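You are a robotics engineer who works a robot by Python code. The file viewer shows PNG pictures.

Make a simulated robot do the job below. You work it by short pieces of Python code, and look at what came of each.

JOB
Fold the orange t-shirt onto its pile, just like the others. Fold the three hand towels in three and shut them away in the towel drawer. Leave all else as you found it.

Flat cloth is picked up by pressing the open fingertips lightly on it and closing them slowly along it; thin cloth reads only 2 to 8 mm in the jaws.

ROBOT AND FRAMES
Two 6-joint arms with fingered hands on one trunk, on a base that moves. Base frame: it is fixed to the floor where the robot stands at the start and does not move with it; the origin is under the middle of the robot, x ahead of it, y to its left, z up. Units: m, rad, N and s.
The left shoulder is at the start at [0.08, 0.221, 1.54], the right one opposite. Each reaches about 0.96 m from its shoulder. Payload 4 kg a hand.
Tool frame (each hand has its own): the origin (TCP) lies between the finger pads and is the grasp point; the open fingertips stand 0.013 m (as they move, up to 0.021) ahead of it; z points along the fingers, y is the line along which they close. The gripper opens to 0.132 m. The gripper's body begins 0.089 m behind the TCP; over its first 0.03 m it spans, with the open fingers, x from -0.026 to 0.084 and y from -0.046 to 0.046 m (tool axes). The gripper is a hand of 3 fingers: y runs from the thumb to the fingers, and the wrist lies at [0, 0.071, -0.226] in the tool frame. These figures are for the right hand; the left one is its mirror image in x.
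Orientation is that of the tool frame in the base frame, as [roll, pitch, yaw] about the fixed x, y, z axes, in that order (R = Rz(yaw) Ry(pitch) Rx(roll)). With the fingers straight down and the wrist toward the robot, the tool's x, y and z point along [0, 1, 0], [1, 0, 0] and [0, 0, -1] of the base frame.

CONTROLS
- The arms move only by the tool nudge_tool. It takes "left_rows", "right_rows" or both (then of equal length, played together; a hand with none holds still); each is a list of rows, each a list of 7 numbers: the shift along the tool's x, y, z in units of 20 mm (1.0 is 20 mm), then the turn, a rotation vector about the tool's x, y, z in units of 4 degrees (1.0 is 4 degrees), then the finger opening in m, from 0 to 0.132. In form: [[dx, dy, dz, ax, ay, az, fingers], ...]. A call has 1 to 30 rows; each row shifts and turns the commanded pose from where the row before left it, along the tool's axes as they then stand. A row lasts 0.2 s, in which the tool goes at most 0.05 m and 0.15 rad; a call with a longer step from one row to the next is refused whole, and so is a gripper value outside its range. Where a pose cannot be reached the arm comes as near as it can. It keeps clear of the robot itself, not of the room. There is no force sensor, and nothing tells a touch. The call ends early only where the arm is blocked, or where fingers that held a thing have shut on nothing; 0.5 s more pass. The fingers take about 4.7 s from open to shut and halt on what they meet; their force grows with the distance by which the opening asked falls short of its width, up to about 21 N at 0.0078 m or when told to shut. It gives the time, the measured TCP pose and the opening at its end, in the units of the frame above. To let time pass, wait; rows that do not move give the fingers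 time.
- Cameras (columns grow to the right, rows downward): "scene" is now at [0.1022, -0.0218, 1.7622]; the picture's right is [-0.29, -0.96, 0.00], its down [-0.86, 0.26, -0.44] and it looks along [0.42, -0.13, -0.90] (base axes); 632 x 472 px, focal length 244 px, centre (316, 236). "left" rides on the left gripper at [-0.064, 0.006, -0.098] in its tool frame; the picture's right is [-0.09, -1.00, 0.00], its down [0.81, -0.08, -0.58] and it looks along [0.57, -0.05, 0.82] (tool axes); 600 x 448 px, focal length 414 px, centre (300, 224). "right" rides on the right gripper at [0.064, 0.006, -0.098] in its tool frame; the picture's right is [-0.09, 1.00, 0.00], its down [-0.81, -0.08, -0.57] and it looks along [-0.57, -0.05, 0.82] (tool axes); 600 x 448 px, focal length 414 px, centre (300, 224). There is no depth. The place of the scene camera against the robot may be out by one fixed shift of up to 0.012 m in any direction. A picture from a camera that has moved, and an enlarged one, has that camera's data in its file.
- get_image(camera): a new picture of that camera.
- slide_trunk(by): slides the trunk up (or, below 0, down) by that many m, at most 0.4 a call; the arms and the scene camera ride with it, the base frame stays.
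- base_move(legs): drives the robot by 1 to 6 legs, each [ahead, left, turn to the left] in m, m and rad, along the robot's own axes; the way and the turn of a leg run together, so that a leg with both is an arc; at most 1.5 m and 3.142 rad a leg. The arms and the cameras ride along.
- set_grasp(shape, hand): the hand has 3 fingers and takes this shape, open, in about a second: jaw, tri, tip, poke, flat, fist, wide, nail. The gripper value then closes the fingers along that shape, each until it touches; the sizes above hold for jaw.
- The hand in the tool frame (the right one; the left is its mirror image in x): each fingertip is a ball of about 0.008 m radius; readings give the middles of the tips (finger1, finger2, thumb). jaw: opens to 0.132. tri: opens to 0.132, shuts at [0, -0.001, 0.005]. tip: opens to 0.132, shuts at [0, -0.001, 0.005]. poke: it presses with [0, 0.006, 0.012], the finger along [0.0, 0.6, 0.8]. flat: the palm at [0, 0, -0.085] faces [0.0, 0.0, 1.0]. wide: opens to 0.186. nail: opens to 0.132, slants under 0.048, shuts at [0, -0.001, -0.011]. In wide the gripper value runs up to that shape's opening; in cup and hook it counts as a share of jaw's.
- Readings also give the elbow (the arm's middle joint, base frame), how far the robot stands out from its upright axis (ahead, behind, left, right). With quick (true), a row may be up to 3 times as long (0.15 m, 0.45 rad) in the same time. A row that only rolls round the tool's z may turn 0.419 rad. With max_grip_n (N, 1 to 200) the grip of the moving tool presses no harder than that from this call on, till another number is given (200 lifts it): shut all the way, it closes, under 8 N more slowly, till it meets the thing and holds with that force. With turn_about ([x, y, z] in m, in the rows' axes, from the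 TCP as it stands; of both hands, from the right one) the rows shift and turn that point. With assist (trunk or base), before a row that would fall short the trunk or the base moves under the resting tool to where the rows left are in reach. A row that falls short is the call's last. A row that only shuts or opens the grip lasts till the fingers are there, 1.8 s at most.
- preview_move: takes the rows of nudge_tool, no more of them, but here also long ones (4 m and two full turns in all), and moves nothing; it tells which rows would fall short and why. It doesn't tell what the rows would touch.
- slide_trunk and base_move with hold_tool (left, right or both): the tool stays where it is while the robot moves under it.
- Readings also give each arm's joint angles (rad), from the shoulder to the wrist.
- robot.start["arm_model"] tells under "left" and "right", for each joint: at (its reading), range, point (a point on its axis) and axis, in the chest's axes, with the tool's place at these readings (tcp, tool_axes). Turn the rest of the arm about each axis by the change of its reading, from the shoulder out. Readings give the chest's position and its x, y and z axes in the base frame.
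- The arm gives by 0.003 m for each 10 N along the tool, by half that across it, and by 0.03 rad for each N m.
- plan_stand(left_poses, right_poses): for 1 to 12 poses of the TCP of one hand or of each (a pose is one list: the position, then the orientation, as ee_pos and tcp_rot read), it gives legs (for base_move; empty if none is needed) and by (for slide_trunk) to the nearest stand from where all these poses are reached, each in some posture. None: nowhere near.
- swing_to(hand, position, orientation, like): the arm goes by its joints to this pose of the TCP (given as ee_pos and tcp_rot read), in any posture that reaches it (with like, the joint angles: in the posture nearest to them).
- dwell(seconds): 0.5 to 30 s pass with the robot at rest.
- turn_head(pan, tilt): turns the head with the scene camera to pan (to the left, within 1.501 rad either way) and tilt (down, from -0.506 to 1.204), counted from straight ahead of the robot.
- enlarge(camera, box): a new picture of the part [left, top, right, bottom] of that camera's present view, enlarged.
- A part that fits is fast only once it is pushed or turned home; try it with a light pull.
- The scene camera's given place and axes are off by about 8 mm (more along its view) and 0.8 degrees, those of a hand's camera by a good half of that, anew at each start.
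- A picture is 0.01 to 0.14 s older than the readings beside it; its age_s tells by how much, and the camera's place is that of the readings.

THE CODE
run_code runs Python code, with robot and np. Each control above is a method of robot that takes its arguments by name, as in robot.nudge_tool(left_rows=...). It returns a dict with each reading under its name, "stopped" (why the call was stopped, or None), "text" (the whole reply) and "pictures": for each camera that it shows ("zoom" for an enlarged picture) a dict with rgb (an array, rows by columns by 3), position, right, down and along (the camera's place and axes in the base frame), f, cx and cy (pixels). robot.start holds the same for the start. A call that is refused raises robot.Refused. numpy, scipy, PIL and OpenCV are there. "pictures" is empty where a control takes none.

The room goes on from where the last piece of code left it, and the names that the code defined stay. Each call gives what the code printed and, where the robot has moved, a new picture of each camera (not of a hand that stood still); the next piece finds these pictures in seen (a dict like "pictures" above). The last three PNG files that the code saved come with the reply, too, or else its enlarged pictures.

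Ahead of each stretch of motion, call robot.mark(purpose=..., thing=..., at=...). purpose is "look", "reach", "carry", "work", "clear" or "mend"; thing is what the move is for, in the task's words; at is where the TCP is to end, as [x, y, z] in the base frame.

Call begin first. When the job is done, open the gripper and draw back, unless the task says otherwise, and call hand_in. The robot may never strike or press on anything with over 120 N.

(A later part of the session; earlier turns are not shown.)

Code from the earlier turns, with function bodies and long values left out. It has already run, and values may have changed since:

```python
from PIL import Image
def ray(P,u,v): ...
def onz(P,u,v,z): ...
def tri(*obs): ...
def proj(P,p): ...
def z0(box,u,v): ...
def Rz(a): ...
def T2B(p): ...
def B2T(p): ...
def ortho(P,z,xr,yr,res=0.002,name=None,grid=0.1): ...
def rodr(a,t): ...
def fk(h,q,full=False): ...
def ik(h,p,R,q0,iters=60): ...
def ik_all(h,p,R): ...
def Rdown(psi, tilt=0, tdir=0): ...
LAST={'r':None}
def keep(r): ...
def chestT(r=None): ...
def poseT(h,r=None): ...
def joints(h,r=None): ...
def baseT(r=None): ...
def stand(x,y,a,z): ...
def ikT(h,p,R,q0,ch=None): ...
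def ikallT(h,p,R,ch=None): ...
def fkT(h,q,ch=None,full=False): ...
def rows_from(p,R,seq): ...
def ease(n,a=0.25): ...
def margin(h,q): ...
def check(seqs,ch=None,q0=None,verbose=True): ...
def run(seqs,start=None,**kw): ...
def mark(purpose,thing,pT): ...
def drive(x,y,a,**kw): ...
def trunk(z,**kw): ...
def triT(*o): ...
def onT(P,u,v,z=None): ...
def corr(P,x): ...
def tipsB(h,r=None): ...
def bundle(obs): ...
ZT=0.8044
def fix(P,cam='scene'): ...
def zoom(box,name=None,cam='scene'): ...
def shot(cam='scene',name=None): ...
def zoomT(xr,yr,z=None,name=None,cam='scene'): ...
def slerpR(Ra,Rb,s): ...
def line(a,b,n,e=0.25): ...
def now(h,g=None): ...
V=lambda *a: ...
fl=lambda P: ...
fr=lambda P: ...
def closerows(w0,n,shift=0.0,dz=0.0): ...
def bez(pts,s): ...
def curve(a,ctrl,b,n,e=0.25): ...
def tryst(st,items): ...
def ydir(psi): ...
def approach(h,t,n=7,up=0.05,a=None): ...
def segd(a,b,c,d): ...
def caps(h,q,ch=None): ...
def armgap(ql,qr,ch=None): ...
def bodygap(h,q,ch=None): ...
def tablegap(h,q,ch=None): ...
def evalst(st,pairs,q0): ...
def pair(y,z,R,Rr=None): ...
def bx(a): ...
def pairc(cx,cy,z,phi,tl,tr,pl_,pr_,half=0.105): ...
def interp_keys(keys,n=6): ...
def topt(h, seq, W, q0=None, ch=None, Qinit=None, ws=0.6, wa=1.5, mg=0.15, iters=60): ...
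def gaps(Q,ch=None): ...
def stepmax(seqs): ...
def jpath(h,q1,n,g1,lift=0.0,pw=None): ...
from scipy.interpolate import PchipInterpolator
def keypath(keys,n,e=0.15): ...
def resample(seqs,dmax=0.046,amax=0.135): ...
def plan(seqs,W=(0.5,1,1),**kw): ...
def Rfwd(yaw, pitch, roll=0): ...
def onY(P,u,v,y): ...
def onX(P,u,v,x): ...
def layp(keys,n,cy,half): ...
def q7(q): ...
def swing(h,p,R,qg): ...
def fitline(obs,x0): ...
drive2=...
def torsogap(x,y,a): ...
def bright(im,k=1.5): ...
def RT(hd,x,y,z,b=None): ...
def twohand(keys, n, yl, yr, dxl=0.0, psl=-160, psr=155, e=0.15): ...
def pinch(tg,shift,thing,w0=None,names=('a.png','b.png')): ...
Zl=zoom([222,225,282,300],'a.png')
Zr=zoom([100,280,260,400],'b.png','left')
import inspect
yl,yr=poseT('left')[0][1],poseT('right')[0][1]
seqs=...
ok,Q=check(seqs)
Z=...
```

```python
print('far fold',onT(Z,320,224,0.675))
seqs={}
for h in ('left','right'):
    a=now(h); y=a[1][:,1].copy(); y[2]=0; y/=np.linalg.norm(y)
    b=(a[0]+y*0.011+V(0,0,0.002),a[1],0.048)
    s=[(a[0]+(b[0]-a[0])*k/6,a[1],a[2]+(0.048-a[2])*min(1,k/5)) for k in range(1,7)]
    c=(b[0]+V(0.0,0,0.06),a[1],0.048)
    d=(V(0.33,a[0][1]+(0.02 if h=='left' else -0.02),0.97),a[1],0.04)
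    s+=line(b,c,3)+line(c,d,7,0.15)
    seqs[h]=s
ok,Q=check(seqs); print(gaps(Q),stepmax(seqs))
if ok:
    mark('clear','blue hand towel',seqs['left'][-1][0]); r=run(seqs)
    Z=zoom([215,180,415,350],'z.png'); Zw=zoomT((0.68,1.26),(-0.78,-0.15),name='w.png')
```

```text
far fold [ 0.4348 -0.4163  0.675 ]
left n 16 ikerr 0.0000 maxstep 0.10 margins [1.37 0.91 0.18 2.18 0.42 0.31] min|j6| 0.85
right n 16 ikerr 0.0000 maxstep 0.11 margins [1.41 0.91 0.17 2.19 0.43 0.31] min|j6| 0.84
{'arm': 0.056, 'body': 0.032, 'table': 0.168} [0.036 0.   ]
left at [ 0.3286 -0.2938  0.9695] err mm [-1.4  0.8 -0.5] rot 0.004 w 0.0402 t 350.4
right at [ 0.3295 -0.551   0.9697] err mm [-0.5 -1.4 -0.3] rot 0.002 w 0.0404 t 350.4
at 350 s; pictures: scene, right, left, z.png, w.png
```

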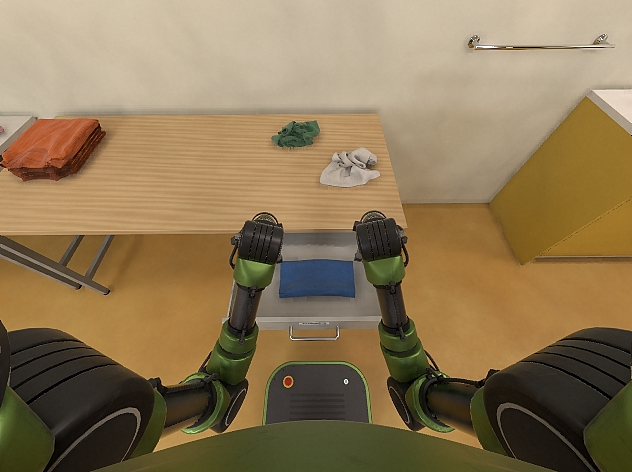

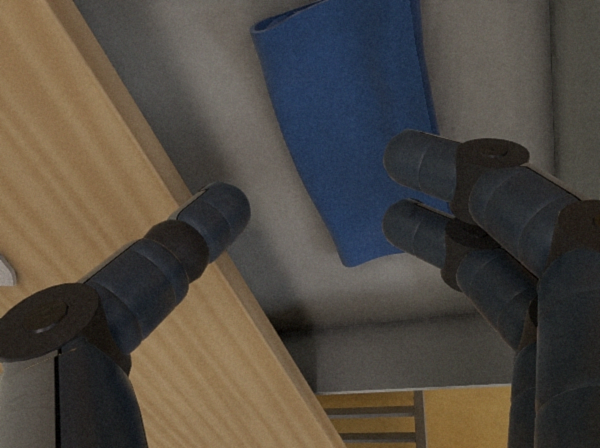

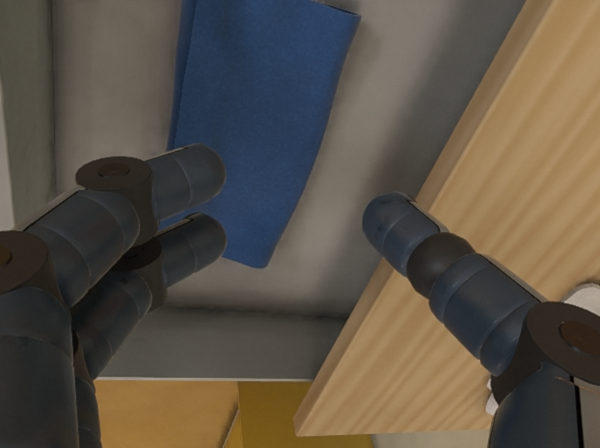

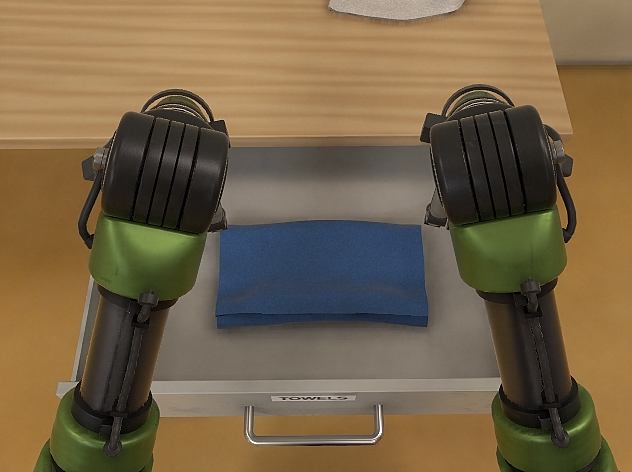

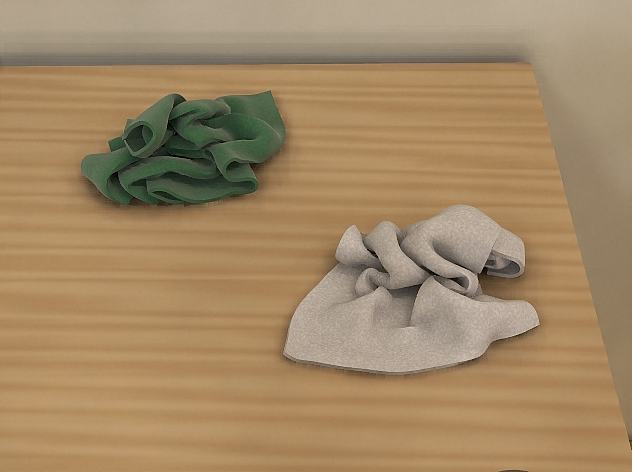

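```python
Zw=zoomT((0.70,1.0),(-0.75,-0.40),name='w.png')
Zg=zoomT((0.96,1.26),(-0.48,-0.16),name='g.png')
o=ortho(Zw,ZT,(0.66,1.06),(-0.80,-0.38),0.0006,'o.png',0.05)
```

```text
at 350 s; pictures: w.png, g.png, o.png
```

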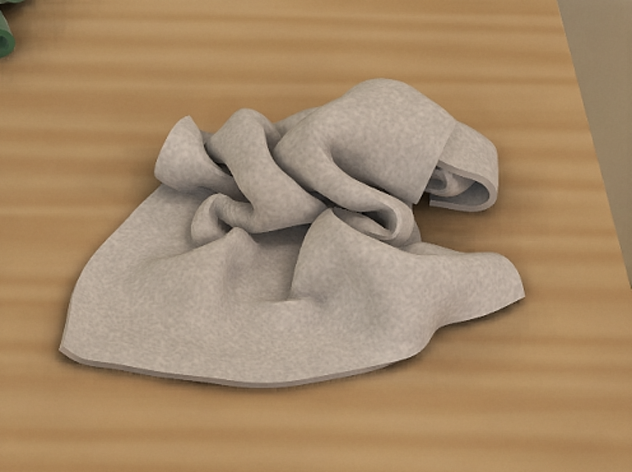

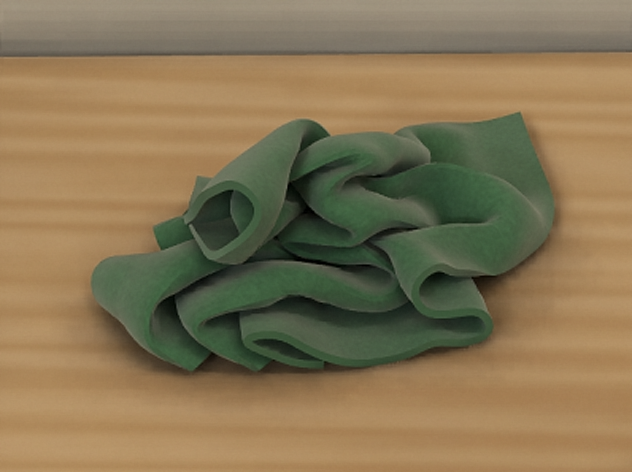

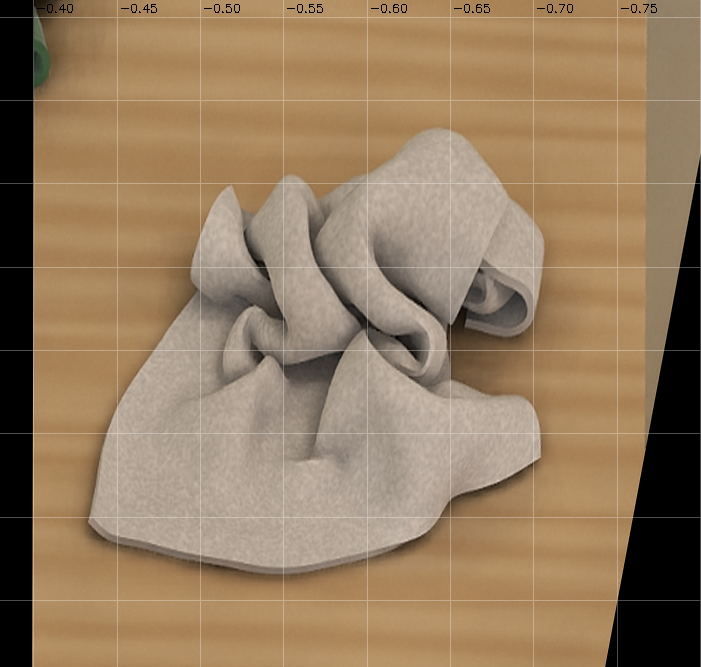

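```python
q0={h:joints(h) for h in ('left','right')}
for st in [(0.0,-0.50,0,1.34),(0.0,-0.55,0,1.34),(0.02,-0.55,0,1.34),(0.0,-0.55,0,1.30),(0.0,-0.6,0,1.30),(-0.02,-0.55,0,1.30)]:
    for tl in (0,8):
        pairs=[{'left':(V(0.745,-0.46,z),Rdown(-178,tl,0)),'right':(V(0.79,-0.68,z),Rdown(174,tl,0))} for z in (0.90,0.813)]
        o,q=evalst(st,pairs,q0); print(st,tl,np.round(o[-1],3),np.round(q['left'],2),np.round(q['right'],2))
print(LAST['r']['stands out'])
```

```text
(0.0, -0.5, 0, 1.34) 0 [0.    0.119 0.606 0.095 0.227 0.083] [-0.3   0.73  0.81 -0.28 -0.89 -2.7 ] [-0.07  0.84  0.61 -0.17 -0.76 -2.88]
(0.0, -0.5, 0, 1.34) 8 [0.    0.138 0.848 0.095 0.199 0.08 ] [-0.32  0.62  0.98 -0.35 -0.82 -2.65] [-0.08  0.69  0.85 -0.19 -0.72 -2.86]
(0.0, -0.55, 0, 1.34) 0 [0.    0.188 0.525 0.095 0.224 0.083] [-0.22  0.68  0.91 -0.21 -0.91 -2.81] [-0.15  0.88  0.53 -0.24 -0.74 -2.76]
(0.0, -0.55, 0, 1.34) 8 [0.    0.23  0.799 0.095 0.196 0.08 ] [-0.23  0.57  1.06 -0.27 -0.83 -2.77] [-0.16  0.72  0.8  -0.28 -0.72 -2.74]
(0.02, -0.55, 0, 1.34) 0 [0.    0.183 0.758 0.095 0.206 0.083] [-0.23  0.6   1.04 -0.21 -0.97 -2.82] [-0.16  0.76  0.76 -0.22 -0.85 -2.79]
(0.02, -0.55, 0, 1.34) 8 [0.    0.225 0.949 0.095 0.179 0.08 ] [-0.24  0.5   1.17 -0.27 -0.87 -2.78] [-0.16  0.63  0.95 -0.27 -0.78 -2.75]
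(0.0, -0.55, 0, 1.3) 0 [0.    0.159 0.739 0.095 0.223 0.083] [-0.22  0.67  1.03 -0.19 -1.03 -2.84] [-0.15  0.83  0.74 -0.21 -0.9  -2.81]
(0.0, -0.55, 0, 1.3) 8 [0.    0.192 0.947 0.095 0.196 0.08 ] [-0.23  0.57  1.18 -0.24 -0.94 -2.81] [-0.16  0.7   0.95 -0.25 -0.84 -2.78]
(0.0, -0.6, 0, 1.3) 0 [0.    0.062 0.635 0.095 0.225 0.083] [-0.14  0.64  1.09 -0.13 -1.04 -2.94] [-0.23  0.89  0.64 -0.28 -0.87 -2.7 ]
(0.0, -0.6, 0, 1.3) 8 [0.    0.084 0.874 0.095 0.198 0.08 ] [-0.15  0.54  1.23 -0.16 -0.94 -2.92] [-0.24  0.74  0.87 -0.33 -0.83 -2.67]
(-0.02, -0.55, 0, 1.3) 0 [0.    0.165 0.48  0.095 0.241 0.083] [-0.22  0.75  0.9  -0.19 -0.97 -2.84] [-0.15  0.96  0.48 -0.23 -0.78 -2.78]
(-0.02, -0.55, 0, 1.3) 8 [0.    0.196 0.791 0.095 0.214 0.08 ] [-0.23  0.63  1.07 -0.25 -0.89 -2.81] [-0.15  0.78  0.79 -0.26 -0.77 -2.77]
[0.52, 0.29, 0.32, 0.31]
at 350 s; pictures: none, as the robot has not moved
```

```python
mark('reach','white hand towel',V(0.74,-0.455,0.875))
r=drive(0.0,-0.55,0)
print(r['stopped'])
tl=(V(0.742,-0.456,0.875),Rdown(-180),0.034); tr=(V(0.785,-0.68,0.885),Rdown(175),0.05)
seqs={'left':curve(now('left'),[V(0.70,-0.45,0.97)],tl,11),'right':curve(now('right'),[V(0.74,-0.68,0.97)],tr,11)}
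ok,Q=check(seqs); print(gaps(Q),stepmax(seqs))
if ok and not r['stopped']: r=run(seqs)
```

```text
base [ 0.0019 -0.5523 -0.0782] [0.52, 0.29, 0.32, 0.31]
None
left n 11 ikerr 0.0000 maxstep 0.18 margins [1.48 1.14 0.2  2.44 0.43 0.09] min|j6| 1.10
right n 11 ikerr 0.0000 maxstep 0.22 margins [1.52 1.15 0.2  2.46 0.43 0.14] min|j6| 1.02
{'arm': 0.101, 'body': 0.047, 'table': 0.145} [0.0382 0.031 ]
left at [ 0.7421 -0.4562  0.8749] err mm [ 0.1 -0.2 -0.1] rot 0.004 w 0.0346 t 355.7
right at [ 0.7851 -0.6805  0.8847] err mm [ 0.1 -0.5 -0.3] rot 0.004 w 0.0492 t 355.7
at 356 s; pictures: scene, right, left
```

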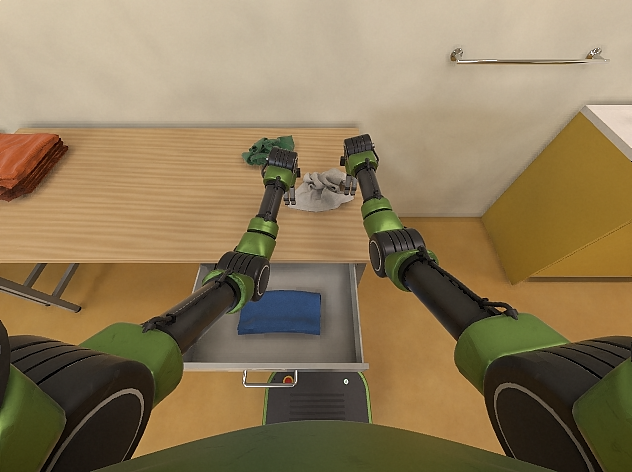

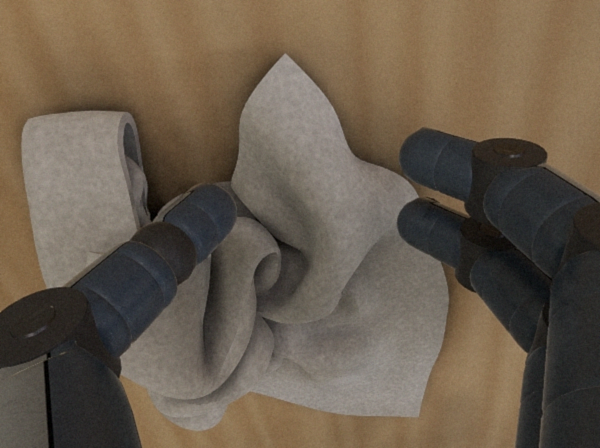

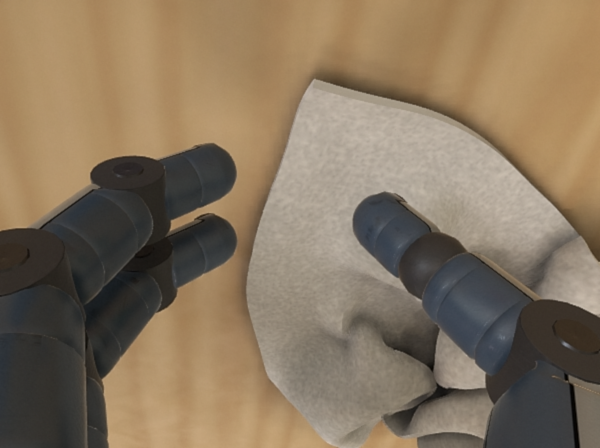

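```python
Lp=fl(seen['left']); Rp=fr(seen['right'])
print('A',triT((Lp,314,79),(Rp,420,416),(Zw,59,349)))
print('B',triT((Rp,285,53),(Zw,524,296)), triT((Rp,285,53),(Zw,524,296),(Lp,345,447)))
print('A on table',onT(Lp,314,79),' B on table',onT(Rp,285,53), onT(Zw,524,296))
oL=ortho(Lp,0.808,(0.68,0.86),(-0.56,-0.40),0.0004,None,0.02)
oR=ortho(Rp,0.812,(0.70,0.88),(-0.74,-0.58),0.0004,None,0.02)
Image.fromarray(np.hstack([oL[:450,:400],oR[:450,:400]])).save('o.png')
Z=zoomT((0.70,0.95),(-0.75,-0.40),name='w.png')
Z2=zoom([200,30,440,210],'r2.png','right')
```

```text
A (array([ 0.7458, -0.4332,  0.8093]), array([0.0032, 0.0019, 0.0022]))
B (array([ 0.7917, -0.7057,  0.7991]), array([0.0002, 0.0002])) (array([ 0.795 , -0.7068,  0.8067]), array([0.004 , 0.0079, 0.0109]))
A on table [ 0.7492 -0.4357  0.8044]  B on table [ 0.7912 -0.707   0.8044] [ 0.7863 -0.7035  0.8044]
at 356 s; pictures: o.png, w.png, r2.png
```

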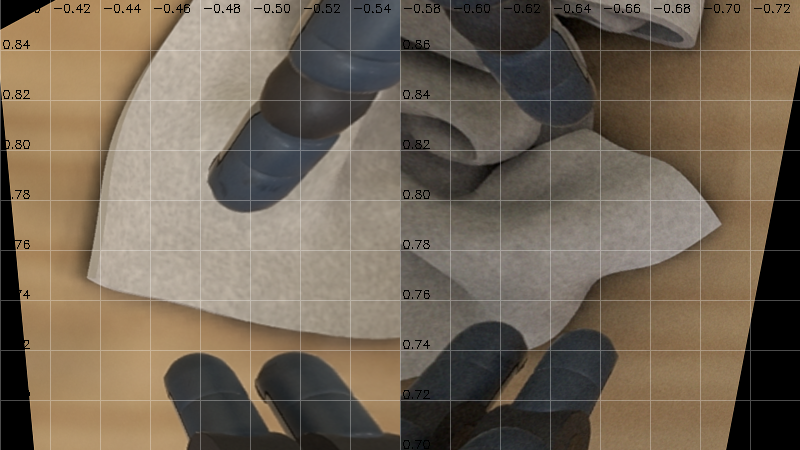

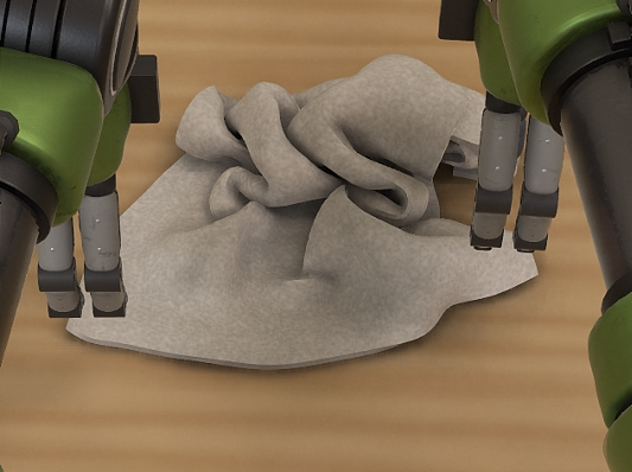

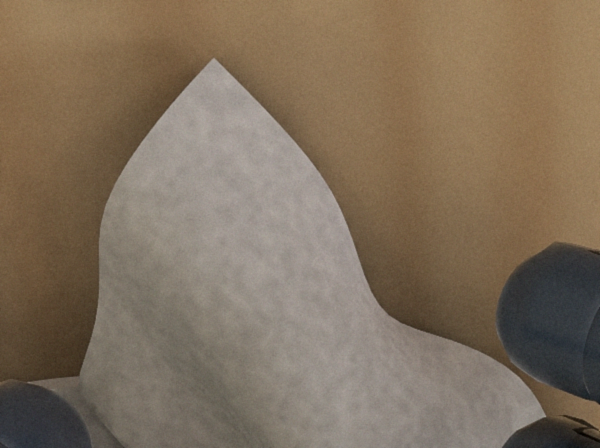

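```python
tg={'left':(V(0.755,-0.459,0.8128),Rdown(-181),0.036),'right':(V(0.792,-0.679,0.8135),Rdown(176),0.052)}
r=pinch(tg,{'left':0.0,'right':0.0},'white hand towel')
```

```text
left n 6 ikerr 0.0000 maxstep 0.08 margins [1.66 1.47 0.84 2.7  0.94 0.1 ] min|j6| 0.89
right n 6 ikerr 0.0000 maxstep 0.10 margins [1.71 1.3  0.52 2.65 1.02 0.15] min|j6| 0.75
{'arm': 0.099, 'body': 0.221, 'table': 0.083}
left at [ 0.7561 -0.4593  0.8156] err mm [ 1.1 -0.3  2.8] rot 0.007 w 0.0354 t 357.5
right at [ 0.7928 -0.6787  0.8144] err mm [0.8 0.3 0.9] rot 0.003 w 0.0524 t 357.5
left [ 0.7555 -0.4593  0.8135] 0.0098 [[-0.011, 0.0091, 0.0036], [0.0116, 0.0099, 0.0036], [0.0004, -0.0085, 0.0009]]
right [ 0.792  -0.6784  0.8139] 0.009 [[0.012, 0.008, 0.0042], [-0.0118, 0.0104, 0.0037], [-0.0003, -0.0069, 0.0009]]
at 362 s; pictures: scene, right, left, a.png, b.png
```

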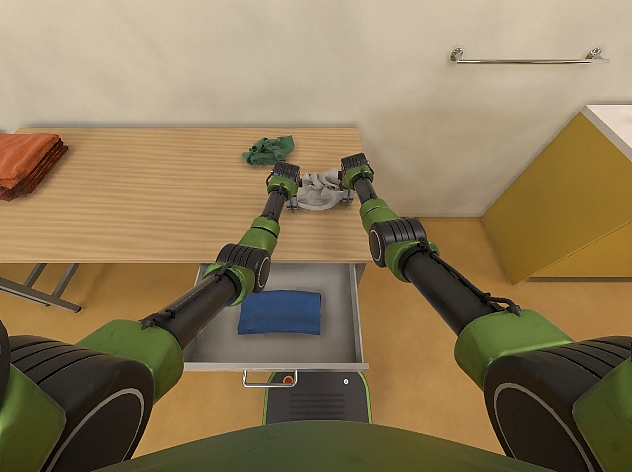

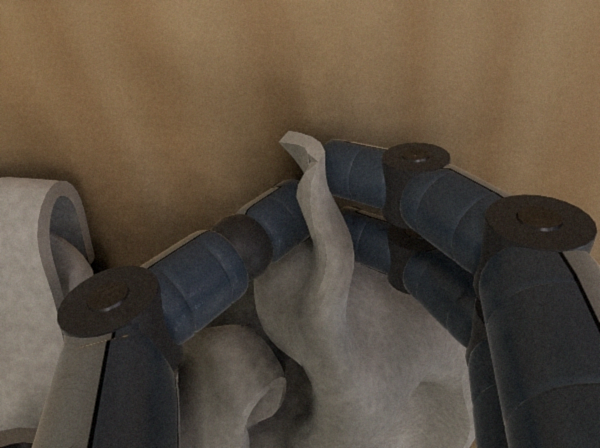

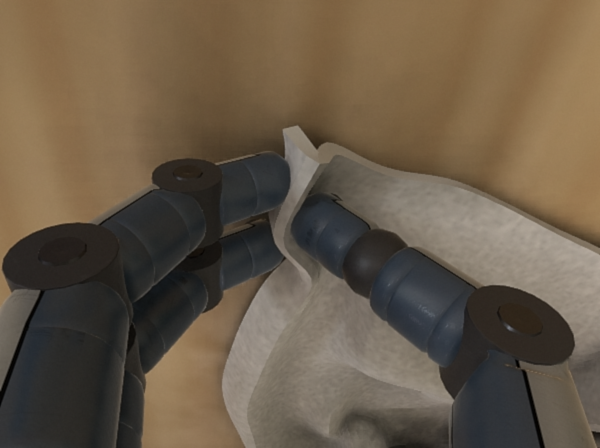

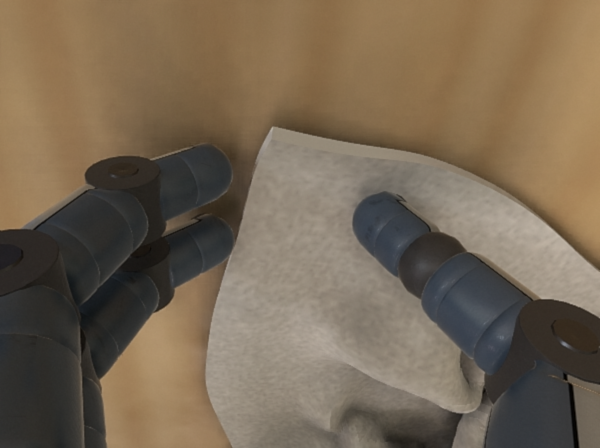

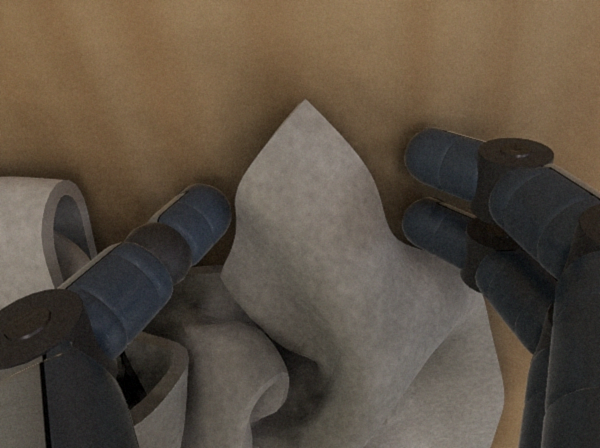

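```python
a=now('left',0); b=now('right',0)
seqs={'left':curve(a,[V(0.765,-0.459,0.95)],(V(0.69,-0.452,1.10),Rdown(-168,12,0),0),13),
      'right':curve(b,[V(0.775,-0.68,0.95)],(V(0.69,-0.684,1.10),Rdown(152,12,0),0),13)}
ok,Q=check(seqs); g=gaps(Q); print(g,stepmax(seqs))
if ok and g['arm']>0.015:
    mark('carry','white hand towel',V(0.69,-0.452,1.33)); r=run(seqs)
    if not r['stopped'] and min(r['left_gripper_width'],r['right_gripper_width'])>0.002:
        r=trunk(1.57); print(poseT('left')[0],poseT('right')[0],r['left_gripper_width'],r['right_gripper_width'])
        Z=zoom([216,100,416,300],'z.png')
```

```text
left n 13 ikerr 0.0000 maxstep 0.10 margins [1.6  1.47 0.78 2.52 0.41 0.12] min|j6| 0.91
right n 13 ikerr 0.0000 maxstep 0.15 margins [1.63 1.33 0.61 2.38 0.35 0.19] min|j6| 0.80
{'arm': 0.064, 'body': 0.213, 'table': 0.092} [0.0287 0.0439]
left at [ 0.6908 -0.4516  1.0989] err mm [ 0.8  0.4 -1.1] rot 0.005 w 0.0094 t 366.1
right at [ 0.6907 -0.6846  1.0997] err mm [ 0.7 -0.6 -0.3] rot 0.008 w 0.0086 t 366.1
chest [0.1394, -0.5343, 1.5698]
[ 0.6914 -0.4514  1.3285] [ 0.6917 -0.6841  1.3288] 0.0094 0.0086
at 370 s; pictures: scene, right, left, z.png
```

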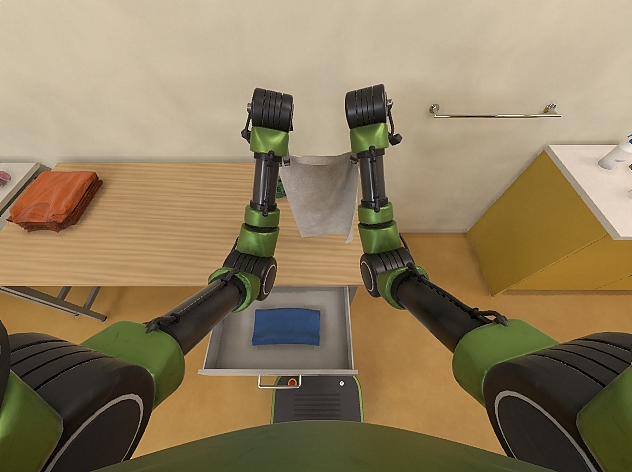

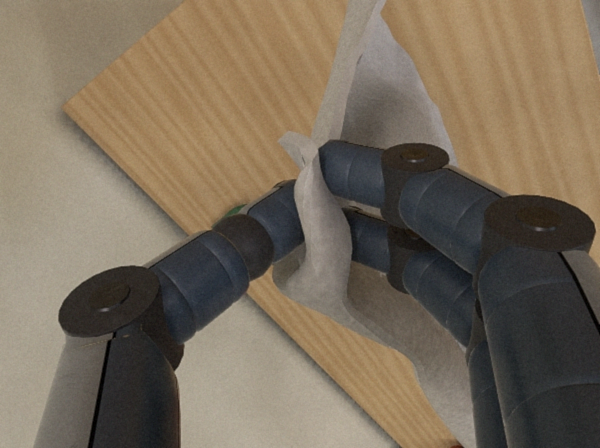

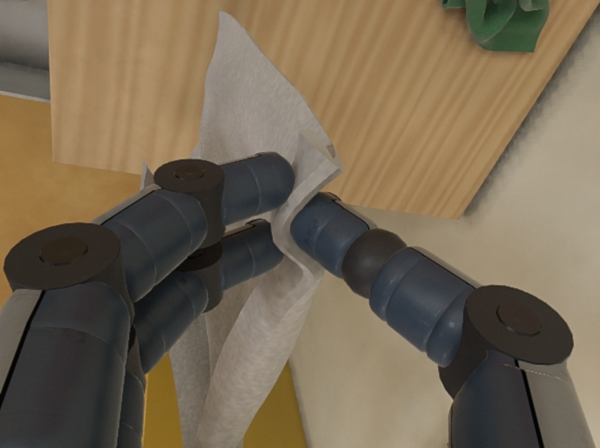

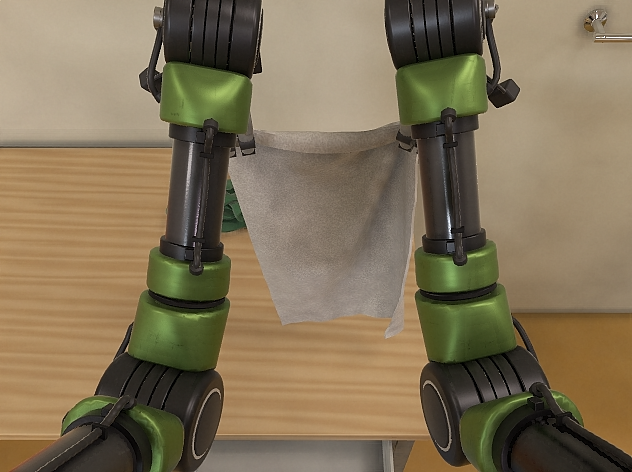

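```python
Lp=fl(seen['left']); Rp=fr(seen['right'])
Z2=zoom([280,190,380,265],'z2.png')
print('BL',triT((Z,282,324),(Lp,222,10)))
print('BR',triT((Z,388,337),(Lp,146,163)))
for uv in [(282,324),(320,320),(355,316),(390,318),(388,337),(403,330)]: print(uv,onT(Z,*uv,0.875))
Z3=zoom([250,0,500,187],'r2.png','right')
Z4=zoom([100,0,400,224],'l2.png','left')
```

```text
BL (array([ 0.7052, -0.4846,  0.8694]), array([0.0012, 0.0012]))
BR (array([ 0.6404, -0.6759,  0.9266]), array([0.0003, 0.0003]))
(282, 324) [ 0.701 -0.484  0.875]
(320, 320) [ 0.7099 -0.5563  0.875 ]
(355, 316) [ 0.7189 -0.6236  0.875 ]
(390, 318) [ 0.7141 -0.6904  0.875 ]
(388, 337) [ 0.6717 -0.6836  0.875 ]
(403, 330) [ 0.687 -0.713  0.875]
at 374 s; pictures: z2.png, r2.png, l2.png
```

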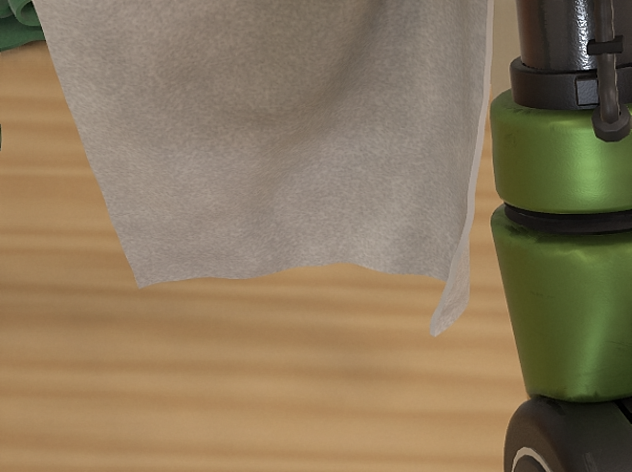

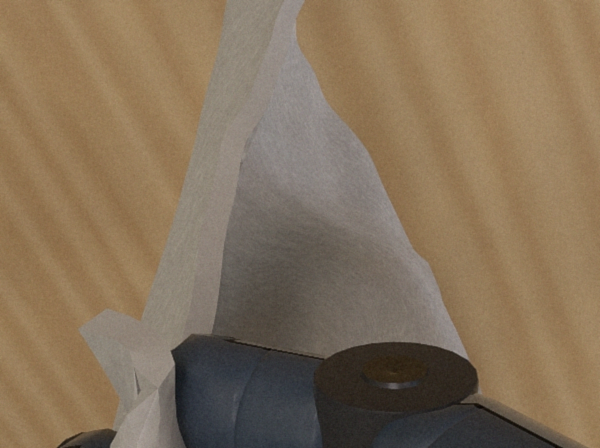

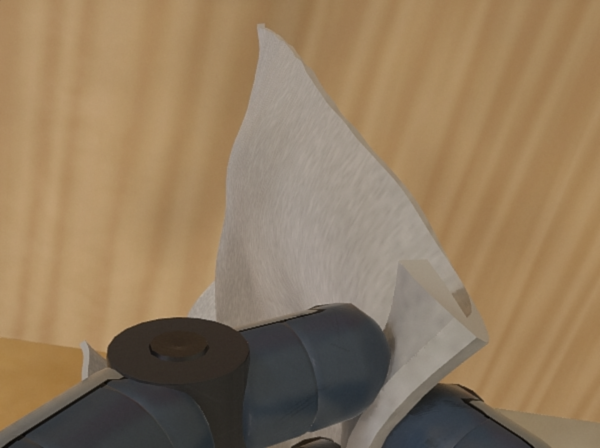

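```python
mark('carry','white hand towel',V(1.05,0.34,1.30))
r=drive2([(-0.01,0.15,0),(0.27,0.21,0)])
print(r['stopped'],poseT('left')[0],poseT('right')[0],r['left_gripper_width'],r['right_gripper_width'])
a=now('left',0); b=now('right',0)
seqs={'left':line(a,(V(1.06,0.345,1.315),Rdown(-168,22,0),0),8),'right':line(b,(V(1.06,0.103,1.315),Rdown(176,22,0),0),8)}
ok,Q=check(seqs); g=gaps(Q); print(g,stepmax(seqs))
if ok and g['arm']>0.015 and not r['stopped']:
    r=run(seqs); Z=zoom([216,80,416,280],'z.png')
```

```text
base [0.2685 0.2142 0.3802] [0.74, 0.29, 0.31, 0.31]
None [0.9517 0.3211 1.3286] [0.9539 0.0883 1.3295] 0.0094 0.0086
left n 8 ikerr 0.0000 maxstep 0.06 margins [1.6  1.42 0.8  2.53 0.44 0.19] min|j6| 1.20
right n 8 ikerr 0.0000 maxstep 0.07 margins [1.63 1.43 0.81 2.4  0.38 0.1 ] min|j6| 1.18
{'arm': 0.067, 'body': 0.218, 'table': 0.433} [0.0169 0.0672]
left at [1.0585 0.345  1.316 ] err mm [-1.5 -0.   1. ] rot 0.004 w 0.0096 t 382.8
right at [1.0587 0.102  1.3159] err mm [-1.3 -1.   0.9] rot 0.003 w 0.0084 t 382.8
at 383 s; pictures: scene, right, left, z.png
```

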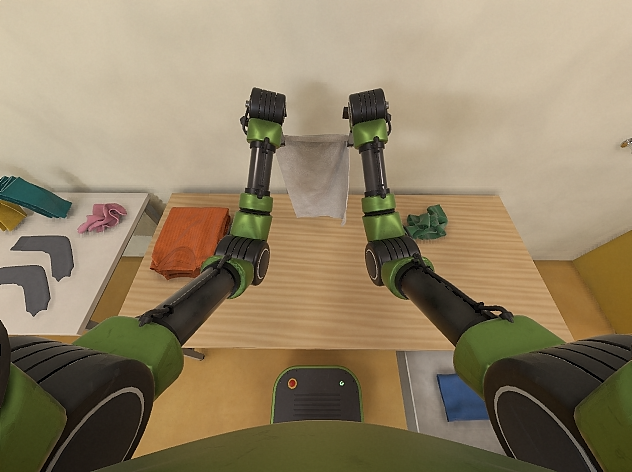

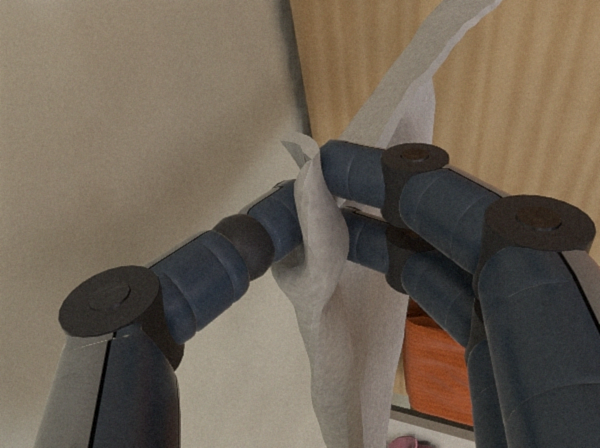

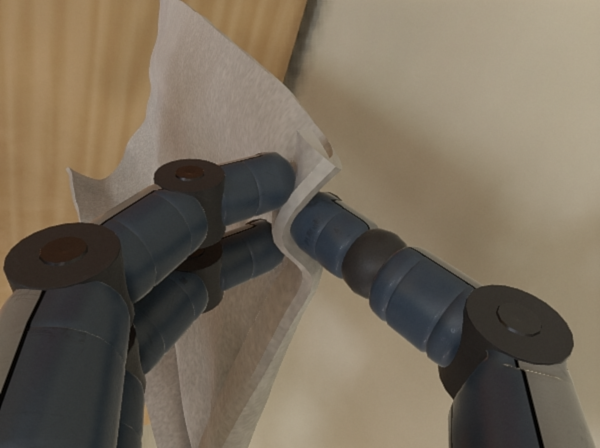

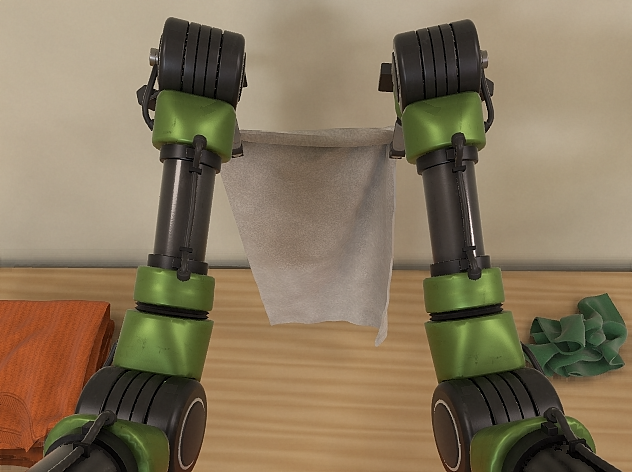

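```python
def twoh(keys,n,psl,psr,e=0.15,dxl=0.0):
    # keys: x,yc,z,tilt,sep
    K=np.array(keys,float); d=np.r_[0,np.cumsum(np.linalg.norm(np.diff(K[:,:3],axis=0),axis=1)+np.abs(np.diff(K[:,3]))*0.001)]
    S=PchipInterpolator(d/d[-1],K)(ease(n,e)); out={'left':[],'right':[]}
    for i,k in enumerate(S):
        s=(i+1)/n
        for h,sg,ps in (('left',1,psl),('right',-1,psr)):
            ps_=ps if np.isscalar(ps) else ps[0]+(ps[1]-ps[0])*s
            dx=(dxl if np.isscalar(dxl) else dxl[0]+(dxl[1]-dxl[0])*s)*sg/2
            out[h].append((V(k[0]+dx,k[1]+sg*k[4]/2,k[2]),Rdown(ps_,k[3],0),0))
    return out
seqs=twoh([(1.06,0.224,1.315,22,0.242),(1.105,0.16,1.285,25,0.24),(1.11,0.135,1.235,25,0.24),(1.06,0.175,1.175,25,0.24),(0.98,0.235,1.13,25,0.24)],17,-168,(176,168))
ok,Q=check(seqs); g=gaps(Q); print(g,stepmax(seqs))
if ok and g['arm']>0.015:
    mark('work','white hand towel',seqs['left'][-1][0]); r=run(seqs); Z=zoom([236,140,396,270],'z.png')
```

```text
left n 17 ikerr 0.0000 maxstep 0.08 margins [1.55 1.33 0.96 2.31 0.83 0.25] min|j6| 0.85
right n 17 ikerr 0.0000 maxstep 0.06 margins [1.6  1.41 0.98 2.36 0.85 0.08] min|j6| 0.82
{'arm': 0.091, 'body': 0.13, 'table': 0.36} [0.0258 0.0185]
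left at [0.9805 0.3553 1.1298] err mm [ 0.5  0.3 -0.2] rot 0.004 w 0.0096 t 386.6
right at [0.9808 0.1159 1.1298] err mm [ 0.8  0.9 -0.2] rot 0.007 w 0.0084 t 386.6
at 387 s; pictures: scene, right, left, z.png
```

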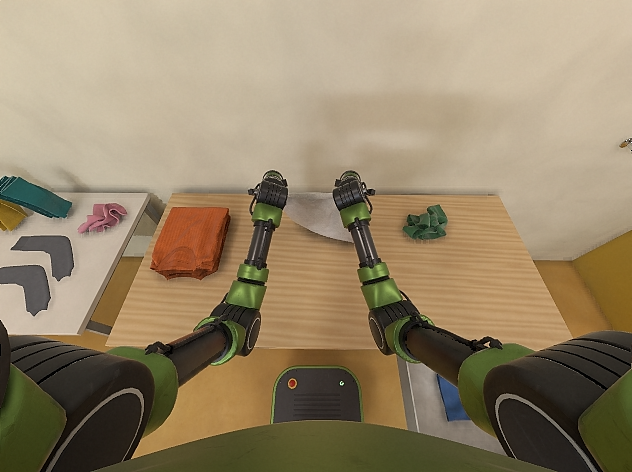

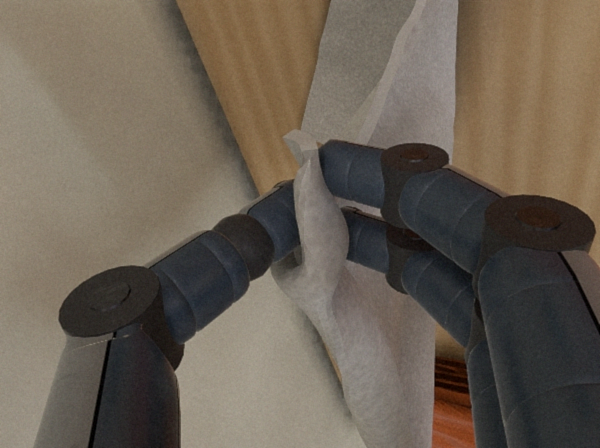

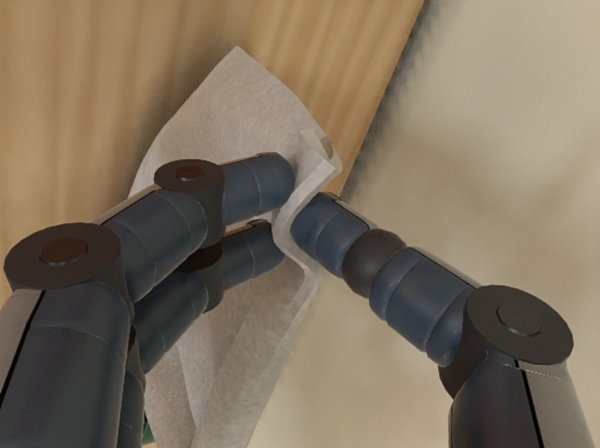

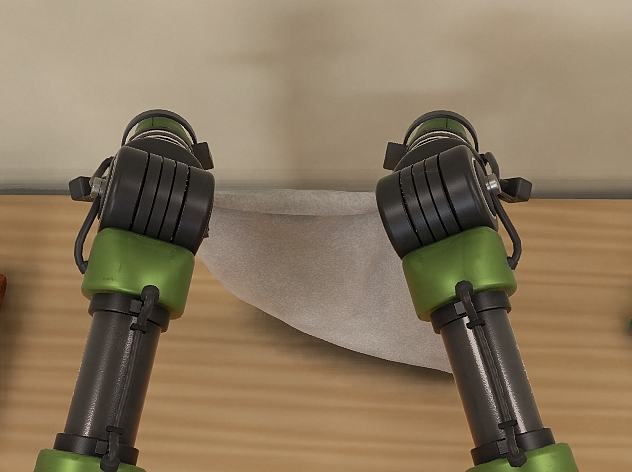

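```python
Lp=fl(seen['left']); Rp=fr(seen['right'])
print('far left',onT(Lp,237,47,0.806))
print([onT(Rp,*uv,0.806) for uv in [(329,0),(300,120),(457,0),(455,150)]])
print([onT(Z,*uv,0.81) for uv in [(300,332),(450,372)]])
```

```text
far left [1.081  0.3132 0.806 ]
[array([1.1068, 0.1097, 0.806 ]), array([1.1797, 0.2264, 0.806 ]), array([0.9929, 0.136 , 0.806 ]), array([1.0076, 0.28  , 0.806 ])]
[array([1.0354, 0.246 , 0.81  ]), array([0.9739, 0.049 , 0.81  ])]
at 387 s; pictures: none, as the robot has not moved
```

```python
seqs=twoh([(0.98,0.235,1.13,25,0.24),(0.85,0.20,1.03,25,0.24),(0.70,0.18,0.915,25,0.24),(0.605,0.178,0.855,20,0.24)],16,-168,(168,155))
ok,Q=check(seqs); g=gaps(Q); print(g,stepmax(seqs))
if ok and g['arm']>0.015 and g['body']>0.005:
    mark('work','white hand towel',seqs['left'][-1][0]); r=run(seqs); Z=zoomT((0.55,1.2),(-0.1,0.45),name='z.png')
    ortho(Z,ZT,(0.55,1.15),(-0.07,0.43),0.001,'o.png',0.05)
```

```text
left n 16 ikerr 0.0000 maxstep 0.13 margins [0.95 0.76 0.82 1.65 1.06 0.41] min|j6| 0.74
right n 16 ikerr 0.0000 maxstep 0.14 margins [1.22 0.66 0.78 1.64 1.13 0.51] min|j6| 0.68
{'arm': 0.075, 'body': 0.028, 'table': 0.108} [0.0336 0.0327]
left at [0.6041 0.2986 0.8553] err mm [-0.9  0.6  0.3] rot 0.001 w 0.0096 t 391.1
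right at [0.6039 0.0606 0.8554] err mm [-1.1  2.6  0.4] rot 0.004 w 0.0084 t 391.1
at 391 s; pictures: scene, right, left, z.png, o.png
```

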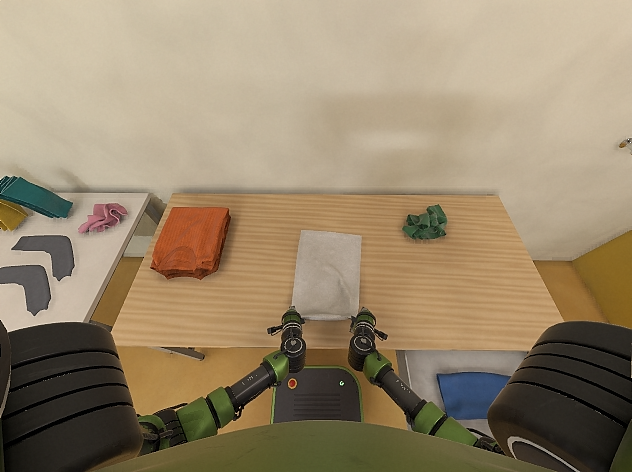

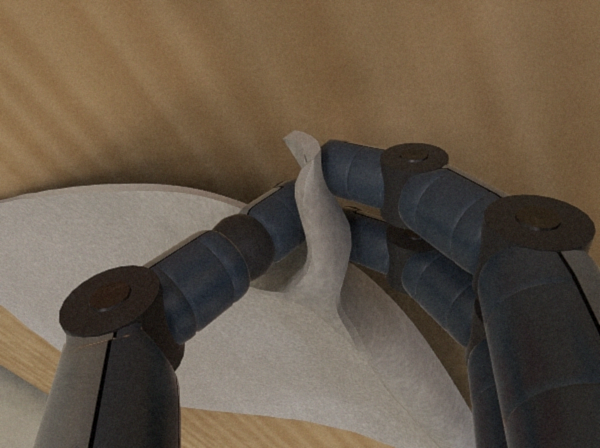

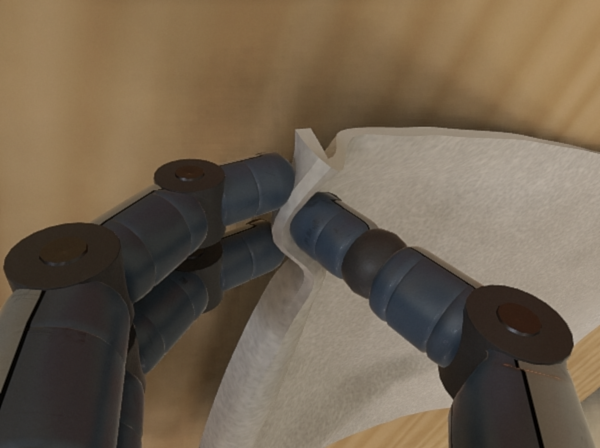

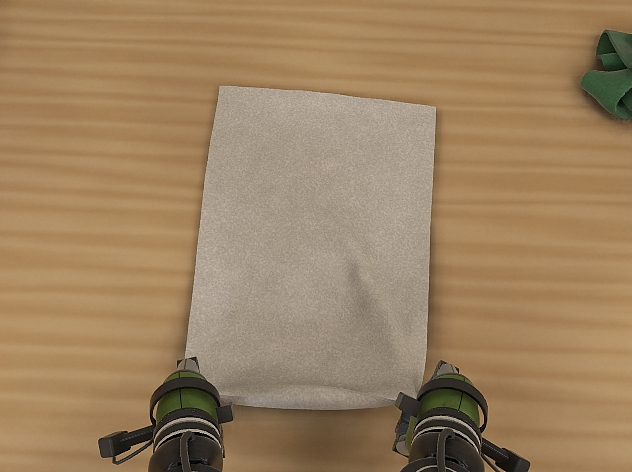

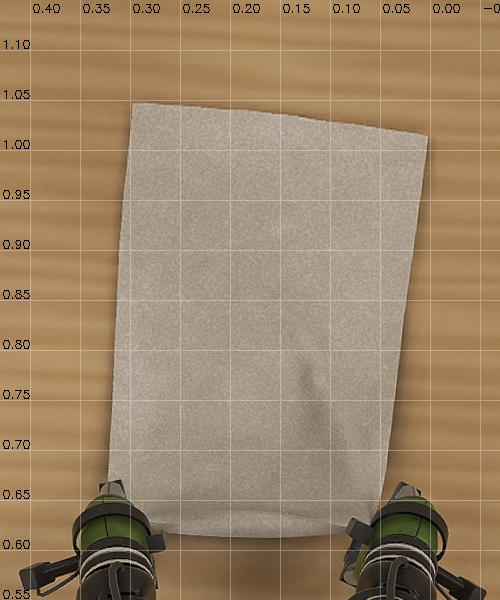

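```python
FL=V(1.047,0.298,0); FR=V(1.014,0.003,0); ax=V(np.cos(np.radians(-5.5)),np.sin(np.radians(-5.5)),0); ay=V(-ax[1],ax[0],0)
def tp(h,s,z,ins): return (FL-ay*ins if h=='left' else FR+ay*ins)-ax*s+V(0,0,z)
ins={'left':0.026,'right':0.030}
apex={'left':(tp('left',0.322,0.925,ins['left']),Rdown(-170,0,0),0),'right':(tp('right',0.318,0.925,ins['right']),Rdown(165,0,0),0)}
end={'left':(tp('left',0.185,0.834,ins['left']),Rdown(-172,25,180),0),'right':(tp('right',0.185,0.834,ins['right']),Rdown(172,25,180),0)}
s1={h:curve(now(h,0),[V(now(h)[0][0]+0.03,(now(h)[0][1]+apex[h][0][1])/2,0.92)],apex[h],7) for h in apex}
ok,Q=check(s1); g=gaps(Q); print(g,stepmax(s1))
b=baseT(); ch=stand(b[0],b[1],b[2],1.34)
s2={h:curve(apex[h],[end[h][0]+V(-0.035,0.003,0.085)],end[h],9) for h in apex}
ok2,Q2=check(s2,ch,{h:Q[h][-1] for h in Q}); print(gaps(Q2,ch),apex['left'][0],apex['right'][0],end['left'][0],end['right'][0])
```

```text
left n 7 ikerr 0.0000 maxstep 0.22 margins [1.   0.76 0.82 1.73 1.   0.61] min|j6| 0.89
right n 7 ikerr 0.0000 maxstep 0.24 margins [1.25 0.67 0.75 1.73 1.03 0.55] min|j6| 0.82
{'arm': 0.075, 'body': 0.027, 'table': 0.119} [0.0249 0.0659]
left n 9 ikerr 0.0000 maxstep 0.65 margins [1.43 1.21 0.38 2.5  0.32 0.25] min|j6| 1.55
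right n 9 ikerr 0.0000 maxstep 0.68 margins [1.59 1.09 0.25 2.53 0.3  0.09] min|j6| 1.61
{'arm': 0.091, 'body': 0.042, 'table': 0.101} [0.724 0.303 0.925] [0.7003 0.0633 0.925 ] [0.8604 0.2899 0.834 ] [0.8327 0.0506 0.834 ]
at 391 s; pictures: none, as the robot has not moved
```

```python
end['right']=(end['right'][0],Rdown(169,25,180),0)
mark('work','white hand towel',end['left'][0])
r=run(s1)
if not r['stopped']:
    r=trunk(1.35,hold_tool='both'); print(r['stopped'],poseT('left')[0],poseT('right')[0])
    s2={h:curve(now(h,0),[end[h][0]+V(-0.035,0.003,0.085)],end[h],9) for h in apex}
    ok,Q=check(s2); g=gaps(Q); print(g,stepmax(s2))
    if ok and not r['stopped']:
        r=run(s2); Z=zoomT((0.62,1.12),(-0.06,0.40),name='z.png'); ortho(Z,ZT,(0.62,1.12),(-0.07,0.43),0.001,'o.png',0.05)
```

```text
left at [0.7238 0.3023 0.9254] err mm [-0.2 -0.7  0.4] rot 0.007 w 0.0096 t 393.2
right at [0.7003 0.0629 0.9254] err mm [-0.  -0.5  0.4] rot 0.007 w 0.0084 t 393.2
chest [0.2085, 0.2704, 1.3523]
None [0.7247 0.3018 0.9255] [0.7012 0.0633 0.9254]
left n 9 ikerr 0.0000 maxstep 0.16 margins [1.44 1.21 0.42 2.5  0.36 0.25] min|j6| 1.50
right n 9 ikerr 0.0000 maxstep 0.14 margins [1.6  1.1  0.29 2.53 0.33 0.14] min|j6| 1.58
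{'arm': 0.09, 'body': 0.042, 'table': 0.101} [0.0236 0.0598]
left at [0.8592 0.2903 0.8325] err mm [-1.2  0.5 -1.5] rot 0.008 w 0.0098 t 399.2
right at [0.8325 0.0499 0.8338] err mm [-0.3 -0.7 -0.2] rot 0.002 w 0.0082 t 399.2
at 399 s; pictures: scene, right, left, z.png, o.png
```

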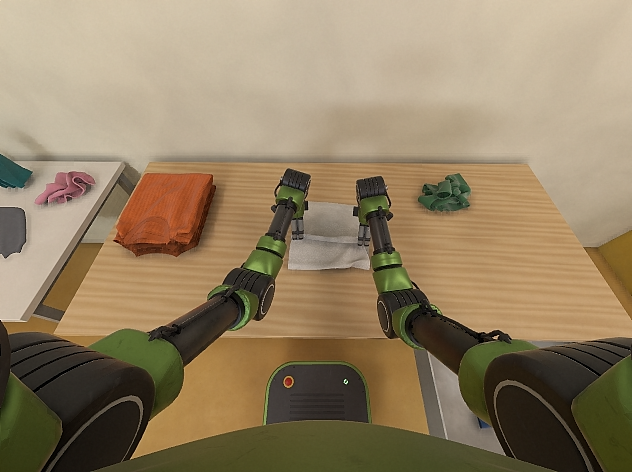

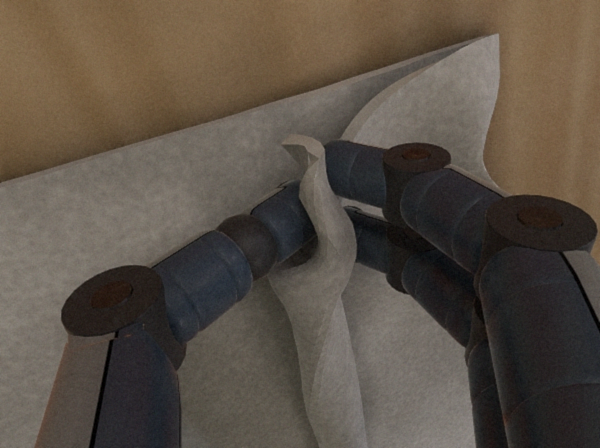

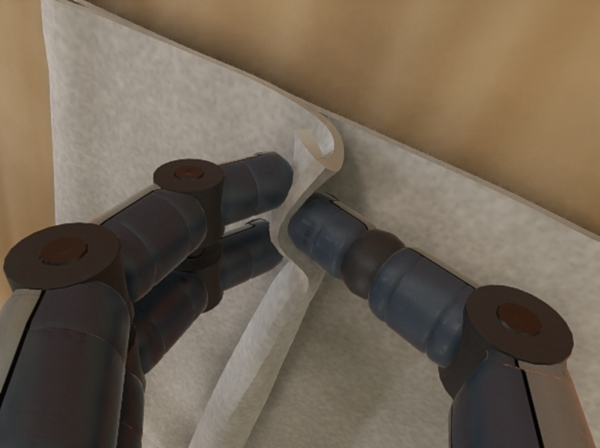

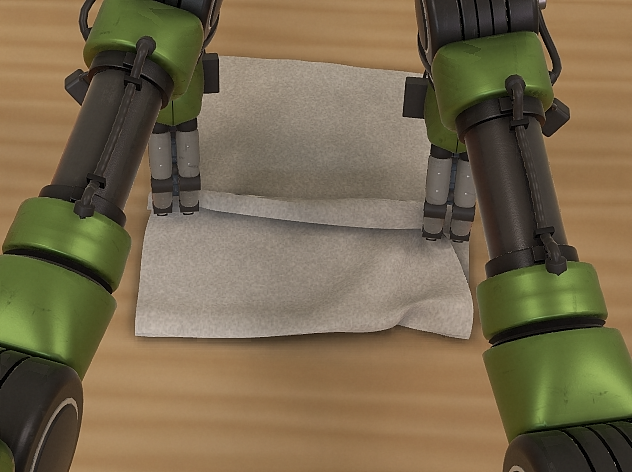

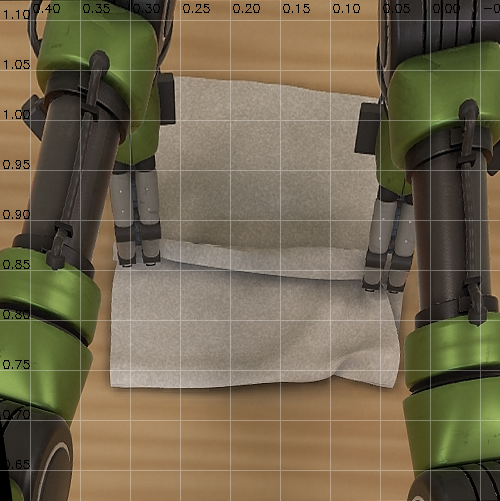

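```python
Lp=fl(seen['left']); Rp=fr(seen['right'])
print('before',onT(Rp,498,35,0.807),onT(Lp,43,0,0.807))
a=now('right',0); t=(a[0]+V(-0.045,0.003,0.0),a[1],0)
seqs={'right':line(a,t,4)}
ok,Q=check(seqs); print(gaps(Q))
if ok:
    mark('work','white hand towel',t[0]); r=run(seqs)
    Z=zoomT((0.62,1.12),(-0.06,0.40),name='z.png'); ortho(Z,ZT,(0.62,1.12),(-0.07,0.43),0.001,'o.png',0.05)
```

```text
before [0.7368 0.0357 0.807 ] [0.7351 0.3149 0.807 ]
right n 4 ikerr 0.0000 maxstep 0.05 margins [1.72 1.43 0.98 2.7  0.37 0.14] min|j6| 1.59
{'arm': 0.099, 'body': 0.129, 'table': 0.102}
right at [0.7881 0.0536 0.8337] err mm [ 0.6  0.7 -0.1] rot 0.002 w 0.0082 t 400.6
at 401 s; pictures: scene, right, z.png, o.png
```

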